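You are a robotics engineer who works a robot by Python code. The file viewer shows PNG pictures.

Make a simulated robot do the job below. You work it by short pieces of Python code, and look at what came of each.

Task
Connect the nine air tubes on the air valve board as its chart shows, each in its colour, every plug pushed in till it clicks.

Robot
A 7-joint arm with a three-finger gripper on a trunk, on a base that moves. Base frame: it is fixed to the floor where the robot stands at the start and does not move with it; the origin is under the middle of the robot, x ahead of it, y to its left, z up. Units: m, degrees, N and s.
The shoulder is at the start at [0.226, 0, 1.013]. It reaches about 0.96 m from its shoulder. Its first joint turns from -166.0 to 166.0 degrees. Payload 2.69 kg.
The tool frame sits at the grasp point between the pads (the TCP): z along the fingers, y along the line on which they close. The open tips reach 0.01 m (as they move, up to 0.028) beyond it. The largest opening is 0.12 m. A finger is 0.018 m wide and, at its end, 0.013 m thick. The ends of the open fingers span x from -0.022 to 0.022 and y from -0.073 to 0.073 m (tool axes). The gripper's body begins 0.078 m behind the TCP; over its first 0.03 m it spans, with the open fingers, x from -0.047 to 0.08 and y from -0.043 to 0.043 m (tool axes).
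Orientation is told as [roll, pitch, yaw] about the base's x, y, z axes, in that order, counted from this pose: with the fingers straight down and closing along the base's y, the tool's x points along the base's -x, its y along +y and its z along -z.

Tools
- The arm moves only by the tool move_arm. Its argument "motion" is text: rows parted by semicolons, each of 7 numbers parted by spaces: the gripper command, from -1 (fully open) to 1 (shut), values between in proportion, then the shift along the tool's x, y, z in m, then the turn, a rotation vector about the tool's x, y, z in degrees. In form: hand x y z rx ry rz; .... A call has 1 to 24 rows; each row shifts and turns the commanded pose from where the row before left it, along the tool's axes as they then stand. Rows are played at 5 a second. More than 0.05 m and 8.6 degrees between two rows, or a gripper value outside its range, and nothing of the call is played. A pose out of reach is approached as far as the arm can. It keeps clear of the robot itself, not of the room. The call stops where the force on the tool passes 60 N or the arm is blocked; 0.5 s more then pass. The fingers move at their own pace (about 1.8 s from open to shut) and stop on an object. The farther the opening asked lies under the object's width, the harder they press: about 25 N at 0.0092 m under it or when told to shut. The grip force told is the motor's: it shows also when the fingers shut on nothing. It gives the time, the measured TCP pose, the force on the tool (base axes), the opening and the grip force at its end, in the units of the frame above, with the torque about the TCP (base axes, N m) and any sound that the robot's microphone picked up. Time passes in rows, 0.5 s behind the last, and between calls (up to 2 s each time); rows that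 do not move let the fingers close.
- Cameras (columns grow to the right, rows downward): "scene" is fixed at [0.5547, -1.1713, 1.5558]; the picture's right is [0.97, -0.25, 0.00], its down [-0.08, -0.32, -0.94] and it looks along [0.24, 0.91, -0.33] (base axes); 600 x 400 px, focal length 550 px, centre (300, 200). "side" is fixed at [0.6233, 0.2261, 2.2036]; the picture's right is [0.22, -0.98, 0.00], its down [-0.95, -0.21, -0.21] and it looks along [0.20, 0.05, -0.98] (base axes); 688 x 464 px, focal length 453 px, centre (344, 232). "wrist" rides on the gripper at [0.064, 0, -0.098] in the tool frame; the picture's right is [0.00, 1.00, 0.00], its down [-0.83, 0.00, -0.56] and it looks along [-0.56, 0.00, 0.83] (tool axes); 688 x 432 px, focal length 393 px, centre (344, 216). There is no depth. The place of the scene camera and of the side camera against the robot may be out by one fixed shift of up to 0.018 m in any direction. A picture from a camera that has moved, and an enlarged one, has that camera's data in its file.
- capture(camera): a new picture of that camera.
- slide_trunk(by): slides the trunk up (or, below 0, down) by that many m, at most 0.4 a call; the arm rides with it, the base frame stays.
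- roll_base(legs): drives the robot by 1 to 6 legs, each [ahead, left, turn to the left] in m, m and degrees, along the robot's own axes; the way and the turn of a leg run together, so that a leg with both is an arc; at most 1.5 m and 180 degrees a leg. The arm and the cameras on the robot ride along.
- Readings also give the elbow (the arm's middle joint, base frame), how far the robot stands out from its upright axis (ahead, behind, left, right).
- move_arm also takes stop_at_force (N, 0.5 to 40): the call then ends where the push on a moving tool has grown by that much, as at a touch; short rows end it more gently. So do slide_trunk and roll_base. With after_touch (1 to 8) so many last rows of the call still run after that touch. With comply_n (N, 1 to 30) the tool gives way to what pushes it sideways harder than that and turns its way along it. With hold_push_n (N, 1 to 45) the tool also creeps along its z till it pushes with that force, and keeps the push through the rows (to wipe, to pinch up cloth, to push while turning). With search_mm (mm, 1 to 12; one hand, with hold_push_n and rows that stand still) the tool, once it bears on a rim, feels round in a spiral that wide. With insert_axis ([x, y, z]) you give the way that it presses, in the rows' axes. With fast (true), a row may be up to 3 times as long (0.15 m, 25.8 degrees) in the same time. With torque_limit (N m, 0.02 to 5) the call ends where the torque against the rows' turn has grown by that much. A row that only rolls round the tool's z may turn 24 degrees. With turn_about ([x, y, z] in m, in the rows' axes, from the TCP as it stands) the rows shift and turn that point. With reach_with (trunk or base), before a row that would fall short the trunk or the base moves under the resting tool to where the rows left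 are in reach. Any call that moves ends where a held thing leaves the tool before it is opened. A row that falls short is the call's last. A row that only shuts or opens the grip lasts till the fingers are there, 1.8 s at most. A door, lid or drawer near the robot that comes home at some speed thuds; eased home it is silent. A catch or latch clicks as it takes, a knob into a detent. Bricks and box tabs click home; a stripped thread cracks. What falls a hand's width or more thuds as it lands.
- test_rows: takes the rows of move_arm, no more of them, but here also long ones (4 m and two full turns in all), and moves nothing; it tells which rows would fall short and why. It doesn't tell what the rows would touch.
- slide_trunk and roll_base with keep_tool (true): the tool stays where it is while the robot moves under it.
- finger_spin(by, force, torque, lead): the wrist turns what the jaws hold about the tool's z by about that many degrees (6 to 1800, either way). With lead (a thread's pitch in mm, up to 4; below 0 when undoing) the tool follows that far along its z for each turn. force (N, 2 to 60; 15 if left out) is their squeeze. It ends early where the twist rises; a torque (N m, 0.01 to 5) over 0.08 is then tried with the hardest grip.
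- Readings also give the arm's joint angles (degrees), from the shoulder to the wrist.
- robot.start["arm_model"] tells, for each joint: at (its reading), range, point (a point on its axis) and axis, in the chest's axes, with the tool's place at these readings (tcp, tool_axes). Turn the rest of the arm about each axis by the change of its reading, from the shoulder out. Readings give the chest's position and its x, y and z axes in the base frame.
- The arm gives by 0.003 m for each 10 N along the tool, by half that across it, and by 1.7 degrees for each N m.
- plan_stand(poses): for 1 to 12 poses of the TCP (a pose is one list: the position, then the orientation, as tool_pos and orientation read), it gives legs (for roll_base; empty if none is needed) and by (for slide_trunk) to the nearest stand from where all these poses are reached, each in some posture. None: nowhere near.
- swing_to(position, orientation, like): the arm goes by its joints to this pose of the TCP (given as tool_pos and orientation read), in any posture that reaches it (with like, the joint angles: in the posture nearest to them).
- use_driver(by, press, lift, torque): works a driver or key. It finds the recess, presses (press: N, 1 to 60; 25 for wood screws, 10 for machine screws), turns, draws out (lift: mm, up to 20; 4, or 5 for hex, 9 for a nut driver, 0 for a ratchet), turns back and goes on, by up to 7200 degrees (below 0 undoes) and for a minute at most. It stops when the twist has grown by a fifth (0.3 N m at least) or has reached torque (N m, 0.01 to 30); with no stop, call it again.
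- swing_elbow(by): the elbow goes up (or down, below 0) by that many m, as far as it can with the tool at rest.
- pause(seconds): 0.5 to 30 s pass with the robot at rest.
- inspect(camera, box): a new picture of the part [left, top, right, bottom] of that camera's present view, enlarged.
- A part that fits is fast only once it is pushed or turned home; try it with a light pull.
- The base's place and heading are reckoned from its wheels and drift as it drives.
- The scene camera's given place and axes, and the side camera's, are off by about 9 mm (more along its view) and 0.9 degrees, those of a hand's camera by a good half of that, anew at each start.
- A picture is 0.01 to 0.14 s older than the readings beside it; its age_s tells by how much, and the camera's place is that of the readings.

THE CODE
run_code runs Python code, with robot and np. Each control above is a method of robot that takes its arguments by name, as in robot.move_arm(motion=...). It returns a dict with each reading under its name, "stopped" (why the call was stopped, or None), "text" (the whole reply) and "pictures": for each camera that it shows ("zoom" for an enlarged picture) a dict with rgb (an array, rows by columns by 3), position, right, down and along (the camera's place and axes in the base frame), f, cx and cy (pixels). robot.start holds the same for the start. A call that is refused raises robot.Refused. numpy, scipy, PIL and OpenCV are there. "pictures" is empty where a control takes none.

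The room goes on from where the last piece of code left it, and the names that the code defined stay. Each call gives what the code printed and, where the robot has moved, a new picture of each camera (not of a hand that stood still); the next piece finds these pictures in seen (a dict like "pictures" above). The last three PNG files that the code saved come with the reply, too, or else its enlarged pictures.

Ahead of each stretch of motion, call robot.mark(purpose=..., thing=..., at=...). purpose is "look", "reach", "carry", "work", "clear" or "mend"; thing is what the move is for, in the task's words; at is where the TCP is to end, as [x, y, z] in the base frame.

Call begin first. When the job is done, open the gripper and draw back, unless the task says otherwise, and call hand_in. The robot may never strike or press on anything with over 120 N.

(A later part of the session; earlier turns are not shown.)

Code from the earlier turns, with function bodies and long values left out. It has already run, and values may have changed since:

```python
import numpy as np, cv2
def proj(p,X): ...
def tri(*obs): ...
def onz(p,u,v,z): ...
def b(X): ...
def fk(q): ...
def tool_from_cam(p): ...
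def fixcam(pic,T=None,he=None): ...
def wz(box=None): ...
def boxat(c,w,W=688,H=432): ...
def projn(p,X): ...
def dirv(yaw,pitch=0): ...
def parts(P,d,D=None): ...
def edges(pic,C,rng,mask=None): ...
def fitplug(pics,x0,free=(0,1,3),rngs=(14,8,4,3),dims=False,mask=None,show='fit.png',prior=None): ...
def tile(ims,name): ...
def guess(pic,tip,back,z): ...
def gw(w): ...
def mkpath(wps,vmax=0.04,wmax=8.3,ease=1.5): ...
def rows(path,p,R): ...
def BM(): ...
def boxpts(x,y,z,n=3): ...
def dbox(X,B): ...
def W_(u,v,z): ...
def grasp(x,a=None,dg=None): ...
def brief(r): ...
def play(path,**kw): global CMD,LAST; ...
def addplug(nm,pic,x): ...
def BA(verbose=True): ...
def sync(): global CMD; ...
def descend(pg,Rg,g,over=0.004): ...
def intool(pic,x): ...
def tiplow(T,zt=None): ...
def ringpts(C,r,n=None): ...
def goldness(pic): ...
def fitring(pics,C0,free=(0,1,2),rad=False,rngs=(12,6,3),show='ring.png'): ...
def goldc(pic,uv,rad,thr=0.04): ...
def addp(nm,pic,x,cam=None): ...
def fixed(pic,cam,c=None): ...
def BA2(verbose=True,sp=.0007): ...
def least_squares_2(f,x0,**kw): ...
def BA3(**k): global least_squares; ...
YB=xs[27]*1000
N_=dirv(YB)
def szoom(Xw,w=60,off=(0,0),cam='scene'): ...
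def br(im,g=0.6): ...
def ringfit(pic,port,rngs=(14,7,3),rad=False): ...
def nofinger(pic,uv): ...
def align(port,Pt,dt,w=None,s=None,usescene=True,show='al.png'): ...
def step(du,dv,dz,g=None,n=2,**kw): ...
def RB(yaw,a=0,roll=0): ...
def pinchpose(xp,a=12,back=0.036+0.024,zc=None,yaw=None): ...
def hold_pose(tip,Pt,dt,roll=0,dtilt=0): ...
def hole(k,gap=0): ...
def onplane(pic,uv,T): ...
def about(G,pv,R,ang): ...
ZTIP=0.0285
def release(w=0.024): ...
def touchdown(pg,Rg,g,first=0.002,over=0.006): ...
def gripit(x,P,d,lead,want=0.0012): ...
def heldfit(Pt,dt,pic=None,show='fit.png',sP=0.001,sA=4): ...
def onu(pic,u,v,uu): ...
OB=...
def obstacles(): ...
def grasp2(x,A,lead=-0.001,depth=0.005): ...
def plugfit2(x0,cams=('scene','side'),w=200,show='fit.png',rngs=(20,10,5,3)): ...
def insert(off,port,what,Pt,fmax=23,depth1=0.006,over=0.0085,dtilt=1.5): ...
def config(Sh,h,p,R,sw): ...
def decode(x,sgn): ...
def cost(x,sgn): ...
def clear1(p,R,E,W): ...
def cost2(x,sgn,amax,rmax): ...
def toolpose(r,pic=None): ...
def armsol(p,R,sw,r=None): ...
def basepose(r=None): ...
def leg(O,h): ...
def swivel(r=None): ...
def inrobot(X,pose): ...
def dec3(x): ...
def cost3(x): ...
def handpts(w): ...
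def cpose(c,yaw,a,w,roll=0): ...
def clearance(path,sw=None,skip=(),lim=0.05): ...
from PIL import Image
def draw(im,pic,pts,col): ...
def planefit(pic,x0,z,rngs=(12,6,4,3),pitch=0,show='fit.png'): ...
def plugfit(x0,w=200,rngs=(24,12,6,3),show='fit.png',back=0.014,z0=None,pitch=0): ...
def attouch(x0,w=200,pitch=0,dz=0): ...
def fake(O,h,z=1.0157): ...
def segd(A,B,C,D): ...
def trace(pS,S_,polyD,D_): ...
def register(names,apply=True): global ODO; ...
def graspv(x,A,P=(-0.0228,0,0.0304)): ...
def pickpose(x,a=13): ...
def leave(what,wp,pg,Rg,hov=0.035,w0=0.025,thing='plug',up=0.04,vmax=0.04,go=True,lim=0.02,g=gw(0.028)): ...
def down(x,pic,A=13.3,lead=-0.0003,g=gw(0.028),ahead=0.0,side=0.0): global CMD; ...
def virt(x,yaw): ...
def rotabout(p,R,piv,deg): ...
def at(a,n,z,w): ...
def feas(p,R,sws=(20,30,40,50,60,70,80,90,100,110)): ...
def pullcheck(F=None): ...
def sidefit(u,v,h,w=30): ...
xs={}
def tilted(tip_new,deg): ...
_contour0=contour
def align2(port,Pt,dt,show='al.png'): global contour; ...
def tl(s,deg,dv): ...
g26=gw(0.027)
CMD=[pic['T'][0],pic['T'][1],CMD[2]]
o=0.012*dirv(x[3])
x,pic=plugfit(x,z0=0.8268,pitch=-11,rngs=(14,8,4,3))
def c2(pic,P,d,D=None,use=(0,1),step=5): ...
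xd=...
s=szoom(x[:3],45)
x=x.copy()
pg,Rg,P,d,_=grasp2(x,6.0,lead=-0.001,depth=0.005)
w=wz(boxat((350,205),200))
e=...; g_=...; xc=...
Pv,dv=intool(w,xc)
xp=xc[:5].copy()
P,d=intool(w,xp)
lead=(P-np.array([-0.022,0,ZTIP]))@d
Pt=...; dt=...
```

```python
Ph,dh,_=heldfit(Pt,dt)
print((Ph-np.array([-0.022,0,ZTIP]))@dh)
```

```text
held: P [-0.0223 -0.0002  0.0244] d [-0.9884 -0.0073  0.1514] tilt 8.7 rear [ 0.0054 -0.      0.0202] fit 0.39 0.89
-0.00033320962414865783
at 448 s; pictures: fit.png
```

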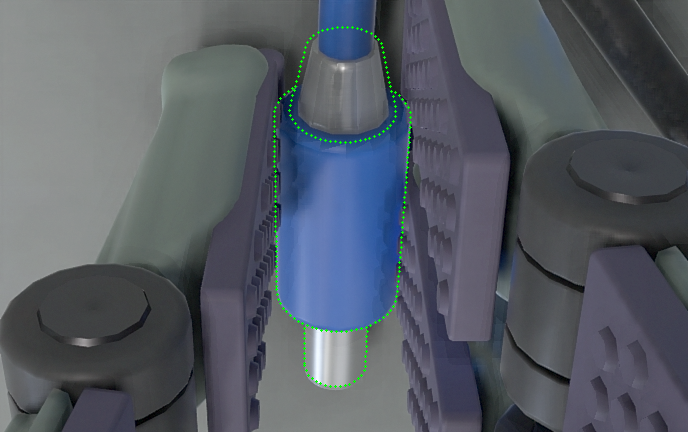

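```python
Pt2=np.array([-0.0217,0,0.0239]);a_=np.radians(6.5);dt2=np.array([-np.cos(a_),0,np.sin(a_)])
ph,Rh=hold_pose(hole('swingF',0.007),Pt2,dt2);print(b(ph))
robot.mark(purpose='carry',thing='blue tube to SWING FRONT',at=list(map(float,ph)))
p0,Rr=CMD[:2]
path=mkpath([tuple(CMD),(p0+[0,0,0.03],Rr,1),(W_(.835,-.125,.95),RB(-48,3),1),(W_(.895,-.147,1.005),RB(-12,6),1),(ph-0.025*N_+[0,0,0.001],Rh,1),(ph,Rh,1)],vmax=0.028,ease=2.5)
clearance(path,lim=0.02)
t=robot.test_rows(motion=';'.join(rows(path[:24],*CMD[:2])))['text'];print(t,len(path))
if 'every row is in reach' in t:
    r=play(path)
    off,x,Pn,dn=align('swingF',Pt2,dt2)
```

```text
[ 0.9791 -0.1483  1.0055]
clear {}
q min [ 59. 102. -87.  59. 103. -97.  -1.] max [ 84. 112. -80. 108. 109. -89.  93.]
every row is in reach 14
t 451.4 pos [0.9861, 0.0098, 1.0059] ori [-0.3, -6.3, 9.0] F [0.0, 0.4, -1.0] w 0.0143 gf 24.6 stop None
    joint angles: [58.4, 106.7, -78.7, 59.6, 98.9, -101.6, 0.6]
    joints allow a turn about the tool's z of: [170.0, -170.0]
    stops so far: 1
    meas-cmd mm [-1.3 -1.1  0.4] deg [-0.33  0.15 -0.08]
 ring off mm [0.41 0.2 ] 73 0.54
 ring off mm [ 0.02 -0.22] 95 0.01
tip - hole mm (in,left,up) [-9.43 -1.4  -0.22] yaw -0.5 pitch -0.3 fit 0.49 0.88 | held [-0.0215 -0.0003  0.0233] [-0.9934 -0.0085  0.1147]
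at 452 s; pictures: scene, wrist, side, al.png
```

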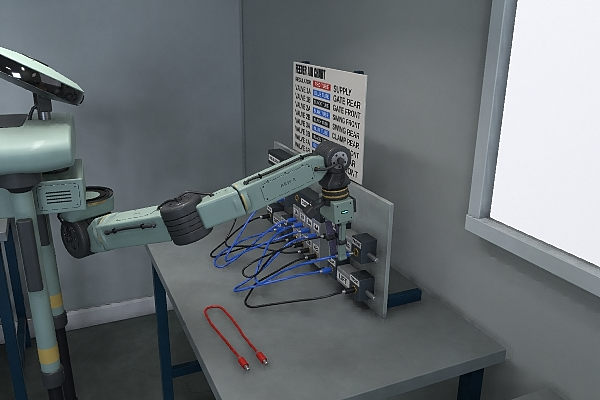

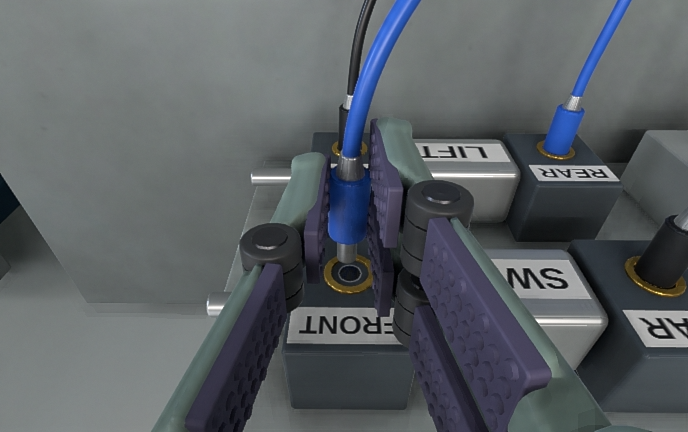

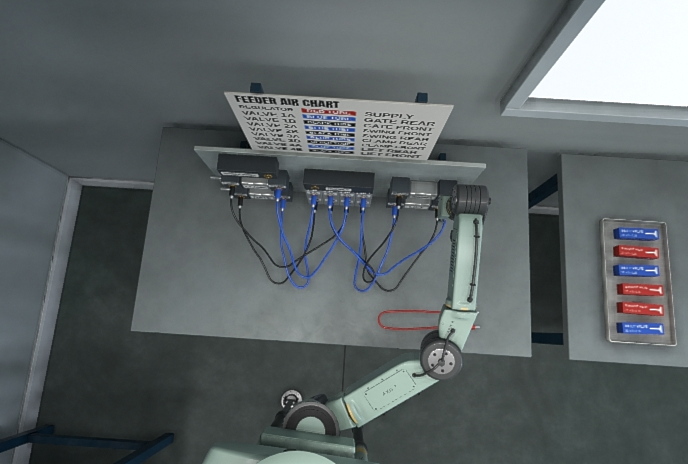

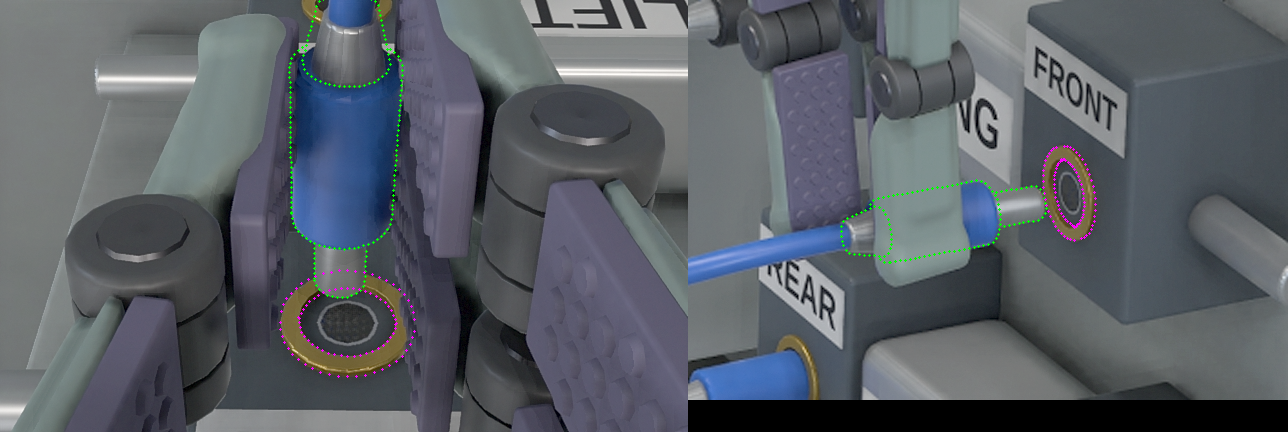

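```python
r,ok=insert(off,'swingF','blue tube into SWING FRONT',Pn)
print(ok)
if ok: pullcheck()
```

```text
t 453.6 pos [1.0003, 0.0138, 1.0066] ori [-0.2, -6.1, 8.8] F [-5.0, -0.6, 0.0] w 0.0143 gf 25.0 stop None
    joint angles: [54.9, 106.7, -79.3, 54.5, 97.8, -102.1, -1.1]
    joints allow a turn about the tool's z of: [170.0, -170.0]
    stops so far: 1
    meas-cmd mm [-0.1 -0.1  1.4] deg [ 0.07  0.2  -0.28]
t 455.6 pos [1.0084, 0.0151, 1.0067] ori [0.0, -6.8, 9.0] F [-23.2, -1.3, -1.0] w 0.0143 gf 25.1 stop None
    joint angles: [53.0, 106.3, -79.3, 51.7, 96.9, -101.8, -2.4]
    joints allow a turn about the tool's z of: [170.0, -170.0]
    heard: snap
    stops so far: 1
    meas-cmd mm [-7.8 -1.3  2.1] deg [ 0.14  1.03 -0.06]
went [0.0212 0.0051 0.0017] gap was 0.009425048828980197 torque [-0.05, 0.48, 0.1]
True
t 456.7 pos [1.0087, 0.0152, 1.0054] ori [-0.1, -8.2, 8.9] F [6.1, -2.3, -0.6] w 0.0143 gf 24.9 stop None
    mean force: [5.49, -2.42, -0.34]
    joint angles: [55.2, 106.0, -78.3, 55.3, 96.8, -100.3, -0.6]
    joints allow a turn about the tool's z of: [170.0, -170.0]
    stops so far: 1
    meas-cmd mm [4.4 0.6 0.8] deg [ 0.26 -0.37 -0.17]
at 457 s; pictures: scene, wrist, side
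```

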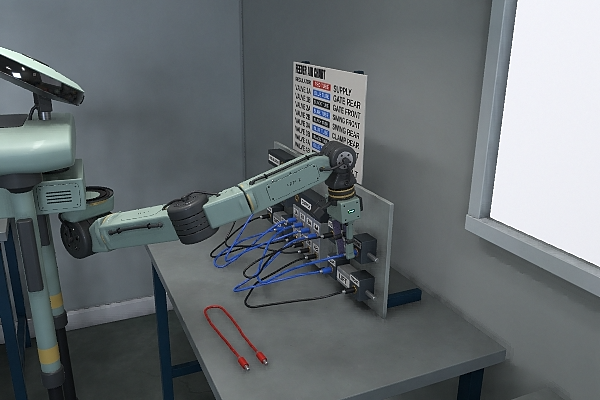

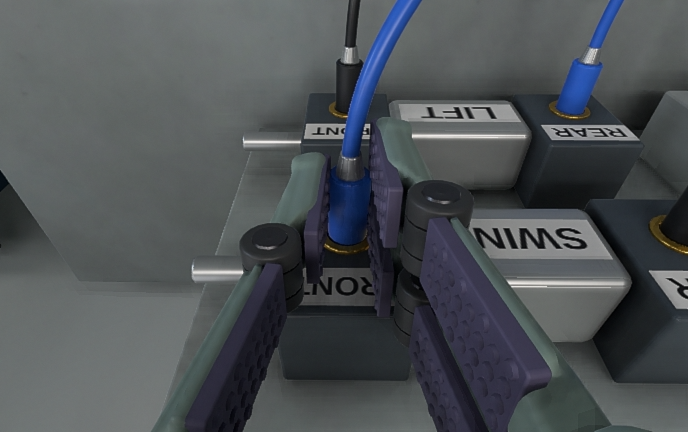

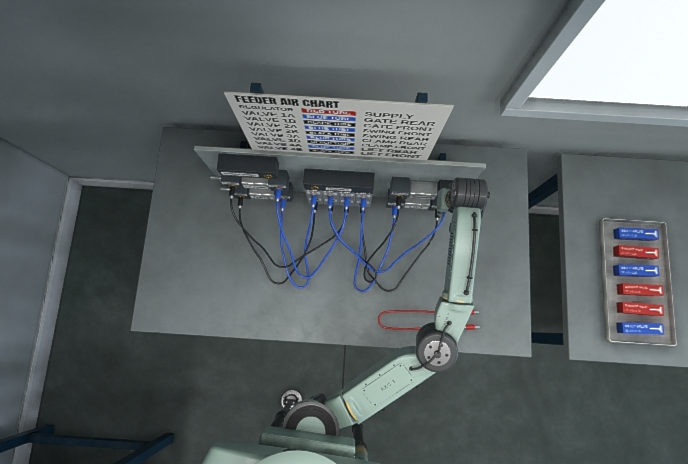

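```python
for h in (-90,-115,-140,100,130,160):
    print('heading',h)
    for u in (0.66,0.70,0.74):
        o=[]
        for v in (-0.1,-0.05,0,0.05,0.1,0.15,0.2,0.25,0.3,0.35,0.4,0.45):
            R=RB(h,5.5);p=W_(u,v,0.8268)-R@np.array([-0.0211,0,0.025]);f=feas(p,R)
            q=armsol(p,R,f[len(f)//2])[0] if f else None
            o.append('%5.2f:%s'%(v,('%d-%d j7 %d'%(f[0],f[-1],q[6])) if f else '--'))
        print(u,' | '.join(o))
for k in ('reg','supply'):
    for A in (5.5,13):
        a_=np.radians(A);ph,Rh=hold_pose(hole(k,0.007),np.array([-0.0215,0,0.025]),np.array([-np.cos(a_),0,np.sin(a_)]));print(k,A,feas(ph,Rh));clearance([(ph+0.021*N_,Rh,.77)],sw=90,lim=0.03)
print(OB)
```

```text
heading -90
0.66 -0.10:80-110 j7 113 | -0.05:80-110 j7 123 |  0.00:-- |  0.05:-- |  0.10:-- |  0.15:-- |  0.20:-- |  0.25:-- |  0.30:80-110 j7 -164 |  0.35:80-110 j7 -160 |  0.40:80-110 j7 -157 |  0.45:80-110 j7 -156
0.7 -0.10:80-110 j7 115 | -0.05:80-110 j7 124 |  0.00:80-110 j7 134 |  0.05:80-110 j7 144 |  0.10:-- |  0.15:-- |  0.20:80-110 j7 174 |  0.25:80-110 j7 -177 |  0.30:80-110 j7 -171 |  0.35:80-110 j7 -167 |  0.40:80-110 j7 -164 |  0.45:80-110 j7 -163
0.74 -0.10:80-110 j7 116 | -0.05:80-110 j7 124 |  0.00:80-110 j7 133 |  0.05:80-110 j7 143 |  0.10:80-110 j7 152 |  0.15:80-110 j7 161 |  0.20:80-110 j7 169 |  0.25:80-110 j7 176 |  0.30:80-110 j7 -177 |  0.35:80-110 j7 -173 |  0.40:80-110 j7 -171 |  0.45:80-110 j7 -169
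heading -115
0.66 -0.10:80-110 j7 138 | -0.05:80-110 j7 147 |  0.00:80-110 j7 158 |  0.05:-- |  0.10:-- |  0.15:-- |  0.20:-- |  0.25:-- |  0.30:80-110 j7 -143 |  0.35:80-110 j7 -139 |  0.40:80-110 j7 -136 |  0.45:80-110 j7 -134
0.7 -0.10:80-110 j7 139 | -0.05:80-110 j7 148 |  0.00:80-110 j7 158 |  0.05:80-110 j7 168 |  0.10:80-110 j7 178 |  0.15:80-110 j7 -172 |  0.20:80-110 j7 -163 |  0.25:80-110 j7 -156 |  0.30:80-110 j7 -150 |  0.35:80-110 j7 -145 |  0.40:80-110 j7 -143 |  0.45:80-110 j7 -141
0.74 -0.10:80-110 j7 140 | -0.05:80-110 j7 148 |  0.00:80-110 j7 157 |  0.05:80-110 j7 166 |  0.10:80-110 j7 175 |  0.15:80-110 j7 -176 |  0.20:80-110 j7 -168 |  0.25:80-110 j7 -161 |  0.30:80-110 j7 -156 |  0.35:80-110 j7 -152 |  0.40:80-110 j7 -149 |  0.45:80-110 j7 -147
heading -140
0.66 -0.10:80-110 j7 161 | -0.05:80-110 j7 171 |  0.00:80-110 j7 -179 |  0.05:80-110 j7 -168 |  0.10:-- |  0.15:-- |  0.20:-- |  0.25:80-110 j7 -129 |  0.30:80-110 j7 -122 |  0.35:80-110 j7 -118 |  0.40:80-110 j7 -114 |  0.45:80-110 j7 -112
0.7 -0.10:80-110 j7 163 | -0.05:80-110 j7 171 |  0.00:80-110 j7 -179 |  0.05:80-110 j7 -169 |  0.10:80-110 j7 -160 |  0.15:80-110 j7 -151 |  0.20:80-110 j7 -142 |  0.25:80-110 j7 -135 |  0.30:80-110 j7 -129 |  0.35:80-110 j7 -124 |  0.40:80-110 j7 -121 |  0.45:80-110 j7 -119
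0.74 -0.10:80-110 j7 163 | -0.05:80-110 j7 171 |  0.00:80-110 j7 -179 |  0.05:80-110 j7 -171 |  0.10:80-110 j7 -162 |  0.15:80-110 j7 -154 |  0.20:80-110 j7 -146 |  0.25:80-110 j7 -140 |  0.30:80-110 j7 -134 |  0.35:80-110 j7 -130 |  0.40:80-110 j7 -127 |  0.45:80-110 j7 -125
heading 100
0.66 -0.10:70-110 j7 -89 | -0.05:70-110 j7 -81 |  0.00:70-110 j7 -72 |  0.05:70-110 j7 -62 |  0.10:-- |  0.15:-- |  0.20:-- |  0.25:-- |  0.30:-- |  0.35:-- |  0.40:70-110 j7 6 |  0.45:70-110 j7 10
0.7 -0.10:70-110 j7 -88 | -0.05:70-110 j7 -79 |  0.00:70-110 j7 -70 |  0.05:70-110 j7 -61 |  0.10:70-110 j7 -51 |  0.15:70-110 j7 -41 |  0.20:70-110 j7 -31 |  0.25:70-110 j7 -21 |  0.30:70-110 j7 -12 |  0.35:70-110 j7 -5 |  0.40:70-110 j7 0 |  0.45:70-110 j7 3
0.74 -0.10:70-110 j7 -87 | -0.05:70-110 j7 -78 |  0.00:70-110 j7 -70 |  0.05:70-110 j7 -61 |  0.10:70-110 j7 -52 |  0.15:70-110 j7 -43 |  0.20:70-110 j7 -34 |  0.25:70-110 j7 -25 |  0.30:70-110 j7 -17 |  0.35:70-110 j7 -11 |  0.40:70-110 j7 -6 |  0.45:70-110 j7 -2
heading 130
0.66 -0.10:80-110 j7 -119 | -0.05:80-110 j7 -111 |  0.00:80-110 j7 -102 |  0.05:80-110 j7 -92 |  0.10:70-110 j7 -79 |  0.15:-- |  0.20:-- |  0.25:-- |  0.30:-- |  0.35:70-110 j7 -31 |  0.40:70-110 j7 -25 |  0.45:70-110 j7 -22
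0.7 -0.10:80-110 j7 -117 | -0.05:80-110 j7 -109 |  0.00:80-110 j7 -101 |  0.05:80-110 j7 -92 |  0.10:70-110 j7 -79 |  0.15:70-110 j7 -70 |  0.20:70-110 j7 -60 |  0.25:70-110 j7 -51 |  0.30:70-110 j7 -43 |  0.35:70-110 j7 -37 |  0.40:70-110 j7 -32 |  0.45:70-110 j7 -29
0.74 -0.10:80-110 j7 -117 | -0.05:80-110 j7 -109 |  0.00:80-110 j7 -101 |  0.05:80-110 j7 -92 |  0.10:70-110 j7 -81 |  0.15:70-110 j7 -72 |  0.20:70-110 j7 -64 |  0.25:70-110 j7 -56 |  0.30:70-110 j7 -49 |  0.35:70-110 j7 -43 |  0.40:70-110 j7 -38 |  0.45:70-110 j7 -35
heading 160
0.66 -0.10:80-110 j7 -145 | -0.05:80-110 j7 -137 |  0.00:80-110 j7 -128 |  0.05:80-110 j7 -118 |  0.10:80-110 j7 -108 |  0.15:-- |  0.20:-- |  0.25:70-110 j7 -75 |  0.30:70-110 j7 -67 |  0.35:70-110 j7 -61 |  0.40:70-110 j7 -56 |  0.45:70-110 j7 -53
0.7 -0.10:80-110 j7 -144 | -0.05:80-110 j7 -136 |  0.00:80-110 j7 -127 |  0.05:80-110 j7 -118 |  0.10:80-110 j7 -109 |  0.15:80-110 j7 -100 |  0.20:80-110 j7 -91 |  0.25:70-110 j7 -80 |  0.30:70-110 j7 -73 |  0.35:70-110 j7 -67 |  0.40:70-110 j7 -63 |  0.45:70-110 j7 -60
0.74 -0.10:80-110 j7 -144 | -0.05:80-110 j7 -136 |  0.00:80-110 j7 -127 |  0.05:80-110 j7 -119 |  0.10:80-110 j7 -111 |  0.15:80-110 j7 -102 |  0.20:80-110 j7 -94 |  0.25:70-110 j7 -84 |  0.30:70-110 j7 -78 |  0.35:70-110 j7 -73 |  0.40:70-110 j7 -69 |  0.45:70-110 j7 -66
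reg 5.5 []
clear {'fing': (0.0, 'reg', 0), 'link': (0.028, 'reg', 0)}
q min [  11.  116.  -75.   55.  101. -113.   46.] max [  11.  116.  -75.   55.  101. -113.   46.]
reg 13 [90, 100]
clear {'fing': (0.0, 'reg', 0), 'link': (0.028, 'reg', 0)}
q min [  17.  115.  -72.   67.   97. -107.   51.] max [  17.  115.  -72.   67.   97. -107.   51.]
supply 5.5 [90, 100]
clear {'fing': (0.0, 'valve', 0), 'link': (0.023, 'valve', 0), 'box': (0.027, 'board', 0)}
q min [  31.  110.  -74.   74.  102. -106.   43.] max [  31.  110.  -74.   74.  102. -106.   43.]
supply 13 [80, 90, 100]
clear {'fing': (0.0, 'valve', 0), 'link': (0.025, 'valve', 0)}
q min [  36.  109.  -72.   84.   98. -100.   47.] max [  36.  109.  -72.   84.   98. -100.   47.]
{'board': ([1.0665, -0.2195, 0.8183], [1.079, 0.522, 1.128]), 'chart': ([1.074, -0.069, 1.13], [1.084, 0.373, 1.418]), 'postR': ([1.078, -0.019, 0.8183], [1.108, 0.007, 1.42]), 'wall': ([1.28, -2, 0], [3, 2, 3]), 'footR': ([1.078, -0.179, 0.8183], [1.219, -0.158, 0.849]), 'valve': ([1.0244, 0.054, 0.85], [1.07, 0.247, 1.044]), 'reg': ([1.0244, 0.305, 1.071], [1.07, 0.475, 1.116]), 'cylRlo': ([1.0244, -0.174, 0.8563], [1.07, 0.007, 0.9133]), 'rodRlo': ([1.039, -0.215, 0.8783], [1.052, -0.174, 0.8913]), 'cylRhi': ([1.0244, -0.174, 0.9621999999999999], [1.07, 0.007, 1.0191999999999999]), 'rodRhi': ([1.039, -0.215, 0.9842], [1.052, -0.174, 0.9972]), 'cylLlo': ([1.0244, 0.296, 0.8563], [1.07, 0.477, 0.9133]), 'rodLlo': ([1.039, 0.477, 0.8783], [1.052, 0.518, 0.8913]), 'cylLhi': ([1.0244, 0.296, 0.9621999999999999], [1.07, 0.477, 1.0191999999999999]), 'rodLhi': ([1.039, 0.477, 0.9842], [1.052, 0.518, 0.9972]), 'window': ([1.245, -2, 1.045], [1.3, -0.275, 2.2])}
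at 457 s; pictures: none, as the robot has not moved
```

```python
for nm in ('r1','r2'):
    x0=xs[nm];pic=szoom(np.array(x0[:3])-0.01*dirv(x0[3]),40,cam='side')
    x,e,g=fitplug([pic],x0,free=(0,1,3),rngs=(14,8,3),mask=nofinger,show=None);xs[nm]=x[:5];print(nm,b(x[:3]).round(4),round(x[3]-YB,1),round(e,2),round(g,2))
x=xs['r2'];pg,Rg,P,d,_=grasp2(x,5.5,lead=-0.0012);print(feas(pg,Rg))
g28=gw(0.028)
wp=[(W_(.90,-.19,1.06),RB(-18,7),g28),(W_(.76,-.24,1.0),RB(-60,6),g28),(W_(.688,-.255,.93),RB(-84,5.5),g28)]
path=leave('blue tube in SWING FRONT',wp,pg,Rg,thing='red tube plug for SUPPLY')
x,pic=plugfit(x)
```

```text
r1 [ 0.7255 -0.2741  0.8258] -85.9 0.44 0.91
r2 [ 0.6815 -0.2772  0.8258] -86.4 0.05 0.96
grasp: hand tilt 5.5 P [-0.0211  0.      0.0256] overlap 2.8 tip over table mm 0.5 touch True
[70, 80, 90, 100, 110]
t 457.7 pos [1.0077, 0.016, 1.0056] ori [-0.2, -8.0, 8.9] F [0.8, 0.2, -0.3] w 0.0253 gf 0.1 stop None
    mean force: [-0.25, 0.19, -0.45]
    joint angles: [55.1, 106.0, -78.2, 55.3, 96.7, -100.5, -0.6]
    joints allow a turn about the tool's z of: [170.0, -170.0]
    stops so far: 1
    meas-cmd mm [-0.6  0.5  0.6] deg [-0.09  0.14 -0.11]
clear {'fing': (0.0, 'cylRhi', 0)}
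q min [  55.   93.  -82.   55.   90. -106.   -1.] max [107. 110. -71. 108. 101. -96.  83.]
t 461.2 pos [0.7054, -0.1404, 0.8871] ori [-0.2, -5.6, -77.3] F [-0.5, -0.1, -0.2] w 0.0284 gf 0.1 stop None
    joint angles: [108.0, 99.3, -81.5, 106.6, 95.8, -94.8, 82.1]
    joints allow a turn about the tool's z of: [90.0, -250.0]
    stops so far: 1
    meas-cmd mm [-3.2 -0.2  2.8] deg [-0.14  0.17  0.02]
plug [ 0.685  -0.2782  0.8268] yaw -85.8 moved mm [ 3.6 -0.5  1. ] fit 0.48 0.89 edge 2.48
at 461 s; pictures: scene, wrist, side, fit.png
```

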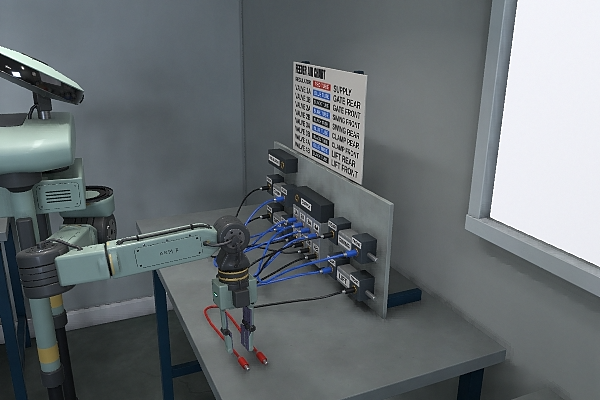

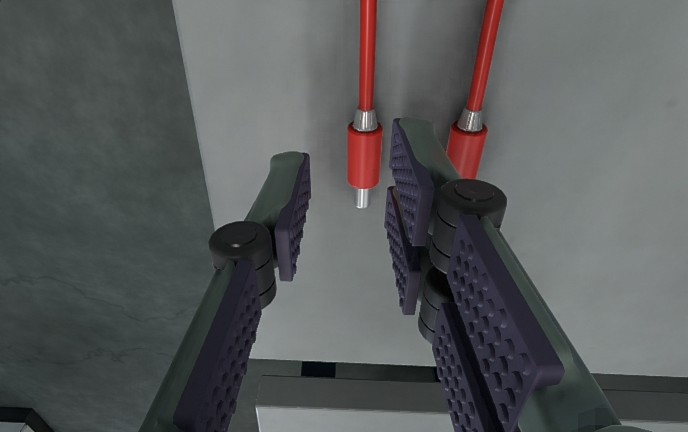

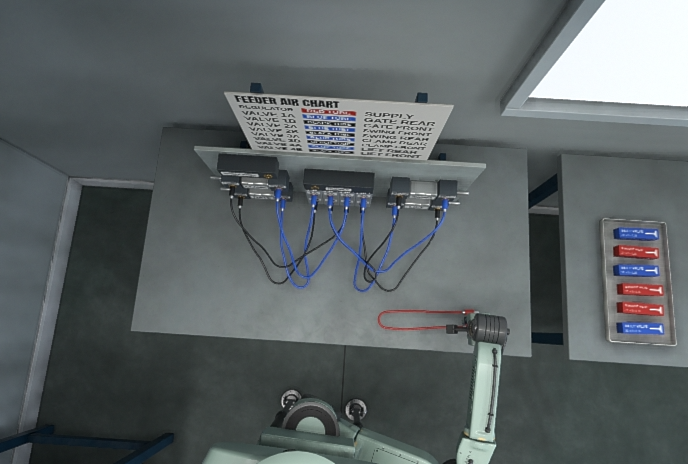

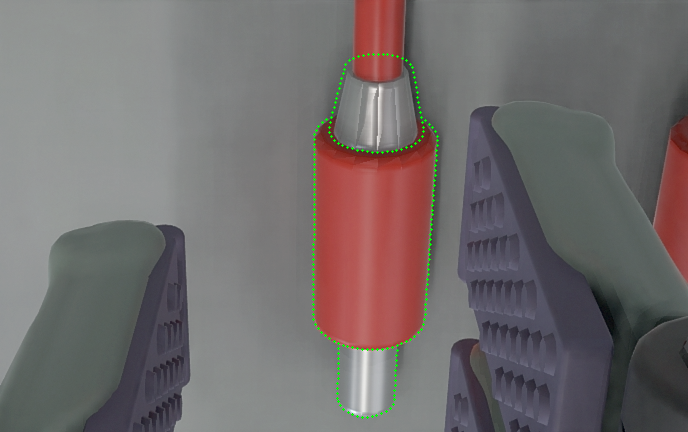

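```python
res=down(x,pic,A=5.5,lead=-0.0014)
```

```text
grasp: hand tilt 5.5 P [-0.0209  0.      0.0256] overlap 3.0 tip over table mm 0.5 touch True
t 462.4 pos [0.7123, -0.1403, 0.8536] ori [-0.2, -5.6, -77.3] F [-0.4, -1.4, -0.3] w 0.0284 gf 0.0 stop None
    joint angles: [107.0, 96.6, -84.4, 106.6, 92.4, -92.9, 82.5]
    joints allow a turn about the tool's z of: [90.0, -250.0]
    stops so far: 1
    meas-cmd mm [ 0.3  0.6 -0.2] deg [-0.14  0.17 -0.55]
t 463.9 pos [0.7122, -0.1421, 0.8502] ori [-0.2, -5.6, -77.3] F [0.1, -0.7, 0.5] w 0.0279 gf 0.0 stop stopped in row 5: the force on the tool changed by as much as was asked; the commanded pose now lies on the row's line, as far along as the tool got
    joint angles: [107.0, 96.3, -84.5, 106.7, 92.0, -92.8, 82.5]
    joints allow a turn about the tool's z of: [90.0, -250.0]
    stops so far: 1
    stopped in row 5: the force on the tool changed by as much as was asked; the commanded pose now lies on the row's line, as far along as the tool got
plug [ 0.685  -0.2768  0.8265] yaw -85.8 moved mm [-0.3  1.4 -0.3] fit 0.46 0.86 edge 2.36
table at 0.819 in tool [-0.0192  0.0006  0.0251] [-0.9952  0.0071  0.0974] lead mm -3.08 rear overlap 4.63
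vis (array([-0.02  ,  0.0006,  0.0263]), array([-0.9907,  0.0072,  0.1356])) 0.41 0.89
at 464 s; pictures: scene, wrist, side, fit.png, fit2.png
```

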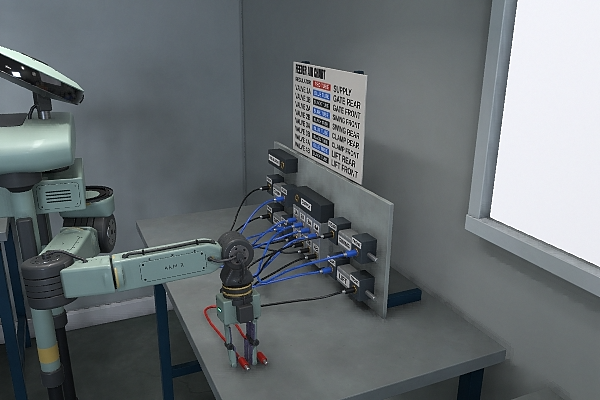

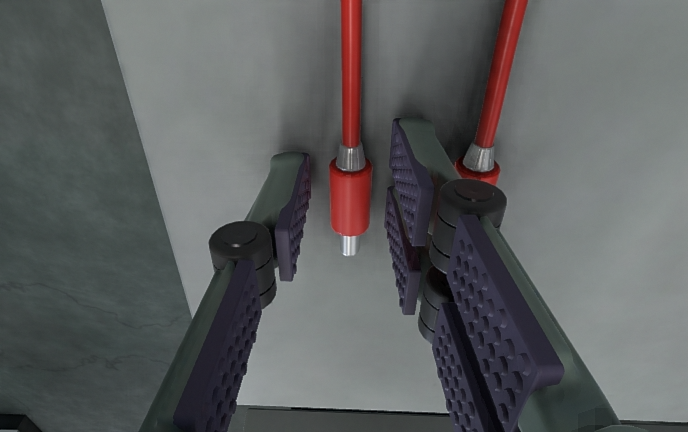

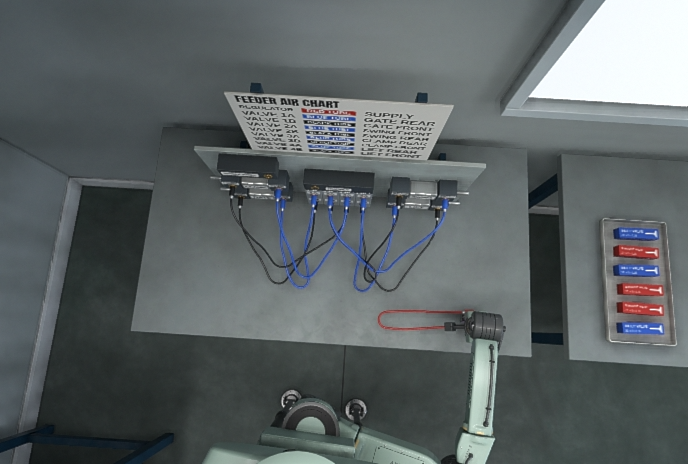

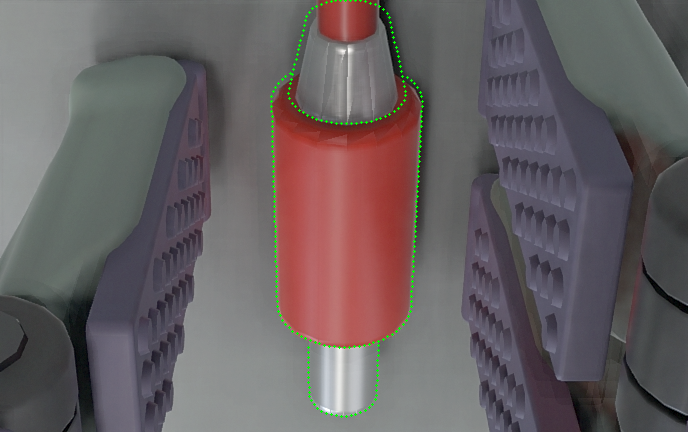

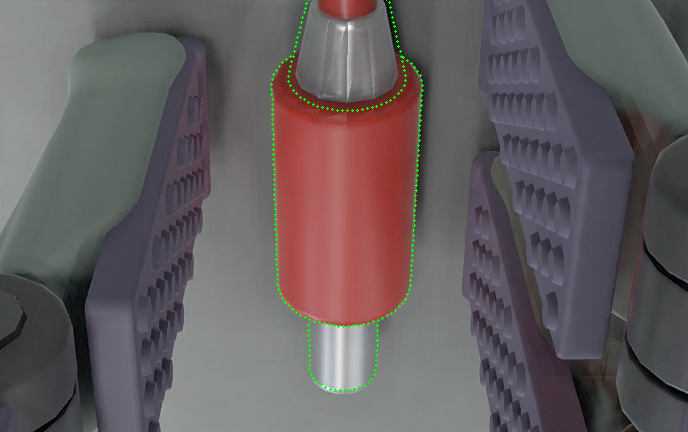

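```python
Pt,dt=gripit(*res,want=-0.0012);print(Pt,dt)
Ph,dh,_=heldfit(Pt,dt)
p0,Rr=CMD[:2]
wps=[tuple(CMD),(p0+[0,0,0.03],Rr,1),(W_(.70,-.255,1.02),RB(-65,16),1),(W_(.725,-.255,1.20),RB(-32,40),1),(W_(.745,-.25,1.34),RB(-8,56),1),(W_(.755,-.235,1.41),RB(2,62),1)]
wps2=[wps[-1],(W_(.765,-.10,1.415),RB(18,63),1),(W_(.75,.12,1.415),RB(40,64),1),(W_(.725,.40,1.41),RB(64,63),1)]
for w in wps+wps2: print(b(w[0]).round(2),feas(w[0],w[1]))
path=mkpath(wps,vmax=0.04,ease=2.5);print(len(path));clearance(path,sw=80)
print(robot.test_rows(motion=';'.join(rows([(w[0],w[1],1) for w in wps[1:]+wps2[1:]],*CMD[:2])))['text'])
# tube length from the side picture
D1=fixed(robot.inspect(camera='side',box=[370,280,490,360])['pictures']['zoom'],'side');Image.fromarray(br(D1['rgb'],.7)).save('d.png')
```

```text
t 464.7 pos [0.7123, -0.1407, 0.8503] ori [0.0, -5.3, -76.9] F [0.4, 0.1, 0.0] w 0.0137 gf 24.1 stop None
    joint angles: [107.1, 96.1, -84.4, 107.0, 92.2, -92.9, 82.3]
    joints allow a turn about the tool's z of: [90.0, -250.0]
    stops so far: 1
    meas-cmd mm [ 1.  -1.3  0.7] deg [ 0.33 -0.12  0.28]
[-0.0211  0.      0.0253] [-0.9952  0.      0.0974]
held: P [-0.0227 -0.0001  0.0267] d [-0.9923 -0.0068  0.1237] tilt 7.1 rear [0.0051 0.     0.0232] fit 0.44 0.83
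[ 0.68 -0.25  0.85] [70, 80, 90, 100, 110]
[ 0.68 -0.25  0.88] [80, 90, 100, 110]
[ 0.7  -0.26  1.02] [80, 90, 100]
[ 0.72 -0.26  1.2 ] [50, 60, 70, 80, 90]
[ 0.74 -0.25  1.34] [20, 30, 40, 50, 60, 70]
[ 0.76 -0.24  1.41] [20, 30, 40, 50, 60]
[ 0.76 -0.24  1.41] [20, 30, 40, 50, 60]
[ 0.77 -0.1   1.42] [20, 30, 40, 50, 60]
[0.75 0.12 1.42] [20, 30, 40, 50, 60]
[0.72 0.4  1.41] [30, 40, 50, 60]
17
clear {}
q min [ 103.   87.  -77.   58.   86. -107.  -22.] max [113. 128. -50. 107. 141. -76.  83.]
would fall short: row 5 (row 5: the arm would meet the robot's body; short by 0.01 m and 2.0 degrees; another posture of the arm reaches the last pose; with reach_with the robot looks for a place from which the rows are in reach)
at 465 s; pictures: scene, wrist, side, fit.png, d.png
```

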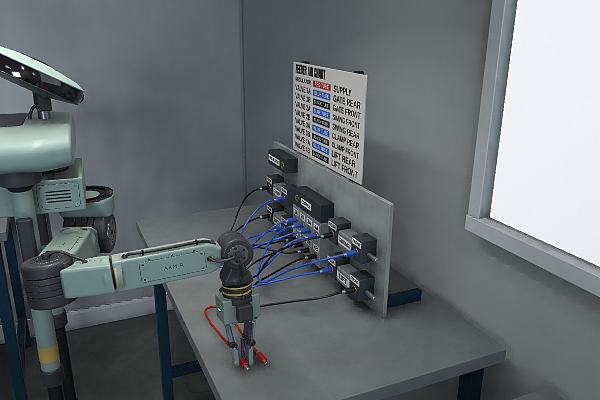

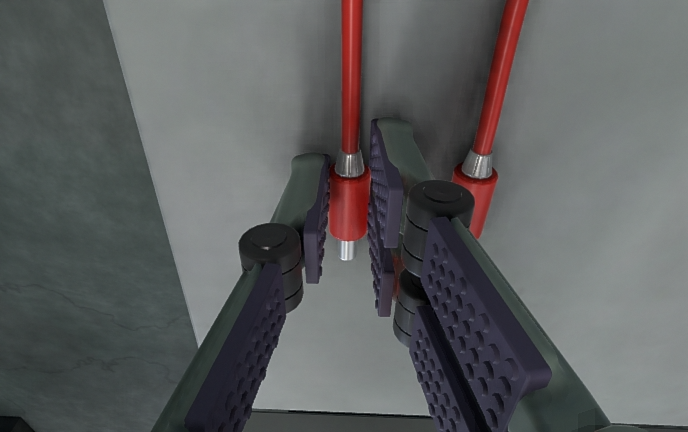

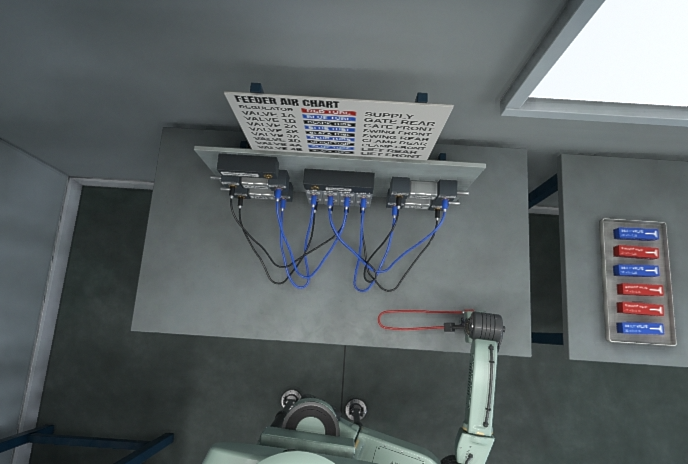

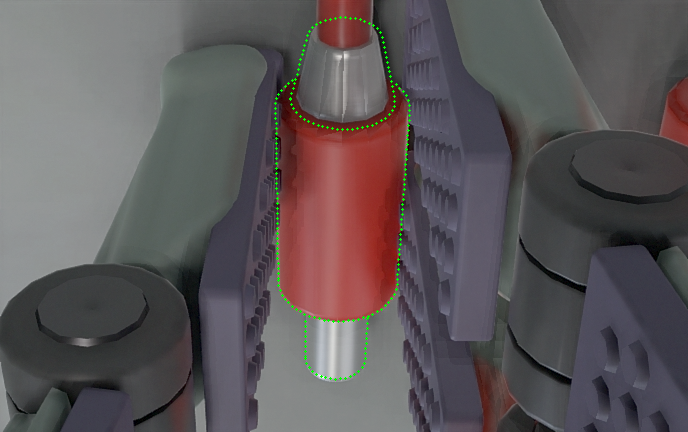

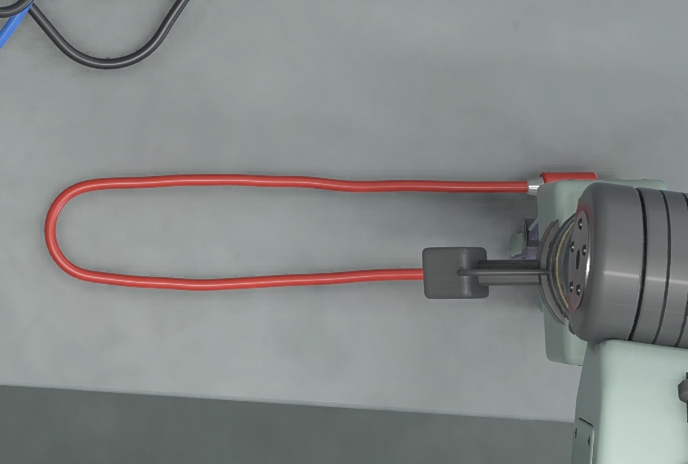

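```python
def trywp(w):
    wp=[tuple(CMD),(p0+[0,0,0.03],Rr,1)]+[(W_(*a[:3]),RB(*a[3:]),1) for a in w]
    pa=mkpath(wp,vmax=0.07,wmax=12,ease=0)
    return wp,len(pa),robot.test_rows(motion=';'.join(rows(pa[:24],*CMD[:2])))['text']
tail=[(.755,.12,1.415,40,64),(.725,.40,1.41,64,63)]
for w in ([(.71,-.25,1.02,-65,16),(.75,-.23,1.20,-32,40),(.775,-.19,1.34,-5,56),(.78,-.13,1.41,12,63)]+tail,
          [(.71,-.25,1.02,-65,16),(.75,-.23,1.20,-35,40),(.775,-.21,1.34,-20,56),(.78,-.17,1.41,-8,63)]+tail,
          [(.72,-.25,1.02,-65,16),(.77,-.22,1.20,-25,40),(.79,-.18,1.34,5,56),(.79,-.13,1.41,20,63)]+tail):
    wp,n,t=trywp(w);print(n,t)
```

```text
18 every row is in reach
18 every row is in reach
19 every row is in reach
at 465 s; pictures: scene, wrist, side
```

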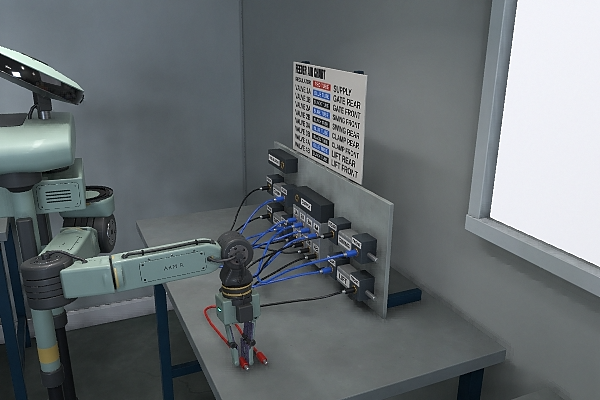

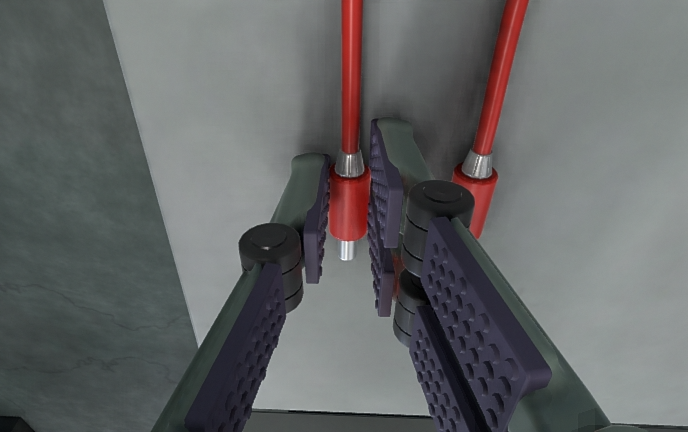

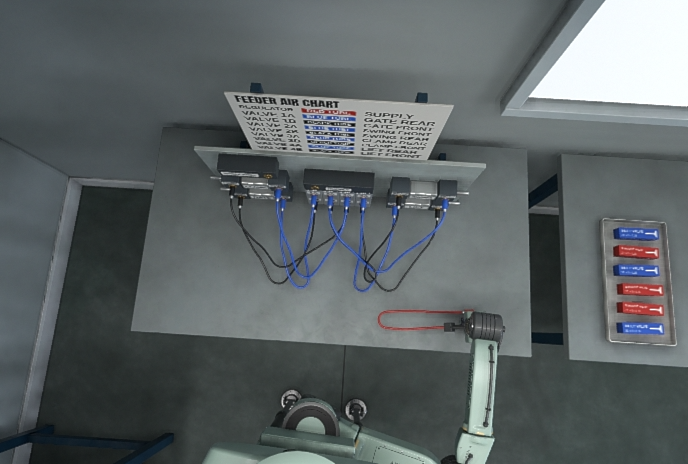

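```python
Pt2=np.array([-0.0219,0,0.0256]);a_=np.radians(6.0);dt2=np.array([-np.cos(a_),0,np.sin(a_)])
ph,Rh=hold_pose(hole('supply',0.007),Pt2,dt2)
robot.mark(purpose='carry',thing='red tube to SUPPLY',at=list(map(float,ph)))
w=[(.71,-.25,1.02,-68,16),(.75,-.23,1.20,-38,40),(.775,-.21,1.34,-20,56),(.78,-.17,1.415,-6,63)]
wp=[tuple(CMD),(p0+[0,0,0.03],Rr,1)]+[(W_(*a[:3]),RB(*a[3:]),1) for a in w]
path=mkpath(wp,vmax=0.035,ease=3);print(len(path))
t=robot.test_rows(motion=';'.join(rows(path[:24],*CMD[:2])))['text'];print(t)
if 'every row is in reach' in t: r=play(path)
```

```text
20
every row is in reach
t 469.2 pos [0.7934, -0.0441, 1.4153] ori [0.6, -63.1, 2.7] F [-0.7, -0.3, -0.8] w 0.0145 gf 25.1 stop None
    joint angles: [83.6, 111.7, -21.1, 74.2, 90.6, -97.3, 7.8]
    joints allow a turn about the tool's z of: [160.0, -180.0]
    stops so far: 1
    meas-cmd mm [-0.7 -2.3  0.3] deg [ 0.28 -0.09  0.19]
at 469 s; pictures: scene, wrist, side
```

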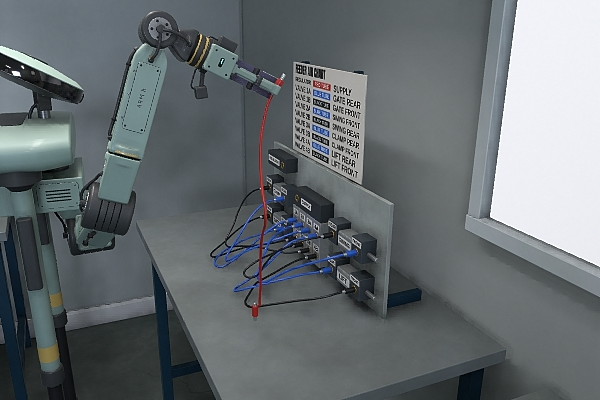

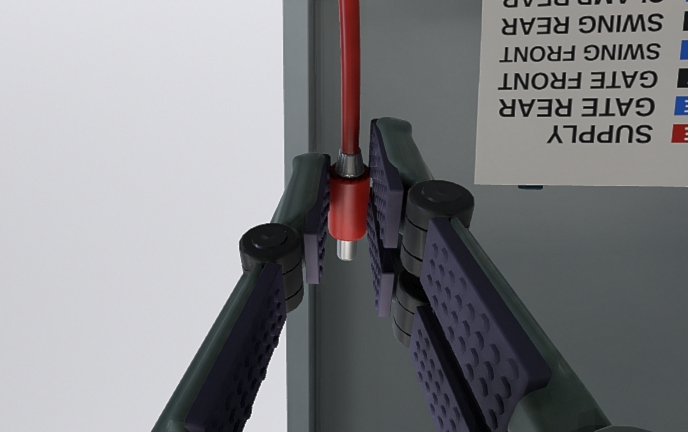

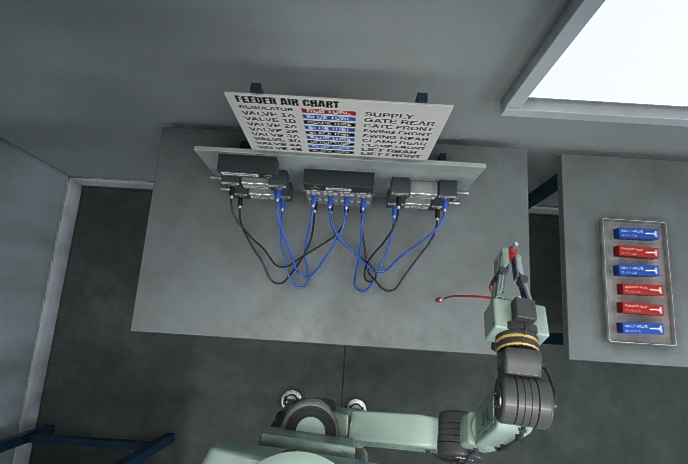

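```python
D1=fixed(robot.inspect(camera='side',box=[400,270,490,330])['pictures']['zoom'],'side')
S1=fixed(robot.inspect(camera='scene',box=[215,280,305,340])['pictures']['zoom'],'scene')
def redc(pic):
    a=pic['rgb'].astype(float);m=((a[...,0]>1.6*a[...,1])&(a[...,0]>1.6*a[...,2])&(a[...,0]>50)).astype(np.uint8)
    dtf=cv2.distanceTransform(m,cv2.DIST_L2,5);ys,xs_=np.nonzero(dtf>0.75*dtf.max());return xs_.mean()+.5,ys.mean()+.5
X,e=tri((S1,*redc(S1)),(D1,*redc(D1)));print(b(X),e)
tile([br(D1['rgb'],.7),br(S1['rgb'],.7)],'d.png')
Ph,dh,_=heldfit(Pt,dt)
```

```text
[ 0.7508 -0.1096  0.9086] [0.0112, 0.0112]
held: P [-0.0232 -0.0003  0.0272] d [-0.9954 -0.01    0.0954] tilt 5.5 rear [0.0046 0.     0.0245] fit 0.34 0.99
at 472 s; pictures: d.png, fit.png
```

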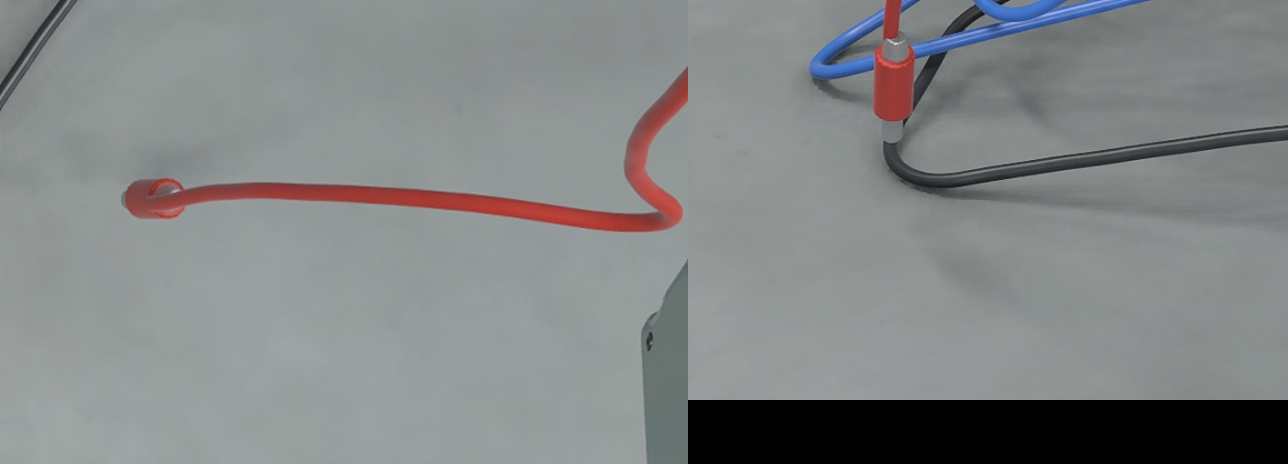

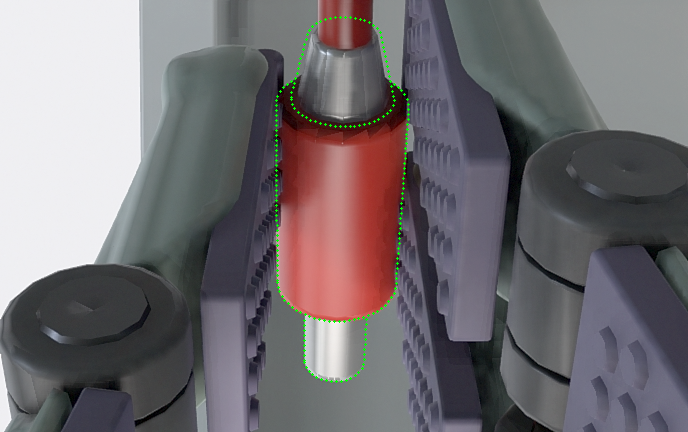

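```python
w=[(.76,.05,1.415,28,64),(.745,.22,1.415,48,64),(.735,.42,1.40,66,62)]
wp=[tuple(CMD)]+[(W_(*a[:3]),RB(*a[3:]),1) for a in w]
path=mkpath(wp,vmax=0.04,ease=7);print(len(path))
t=robot.test_rows(motion=';'.join(rows(path[:24],*CMD[:2])))['text'];print(t)
if 'every row is in reach' in t: r=play(path)
def hang(c):
    D=szoom(W_(*c),110,cam='side');S=szoom(W_(*c),90);
    tile([br(D['rgb'],.7),br(S['rgb'],.7)],'d.png');return D,S
D1,S1=hang((.70,.41,.88))
```

```text
22
every row is in reach
t 479.0 pos [0.6532, 0.5317, 1.4029] ori [-0.3, -62.4, 75.1] F [0.3, 0.4, -0.9] w 0.0145 gf 24.4 stop None
    joint angles: [28.2, 118.6, -25.1, 92.4, 109.1, -86.0, 24.0]
    joints allow a turn about the tool's z of: [150.0, -200.0]
    stops so far: 1
    meas-cmd mm [-3.7 -2.1  2.9] deg [ 0.35 -0.24 -0.21]
at 479 s; pictures: scene, wrist, side, d.png
```

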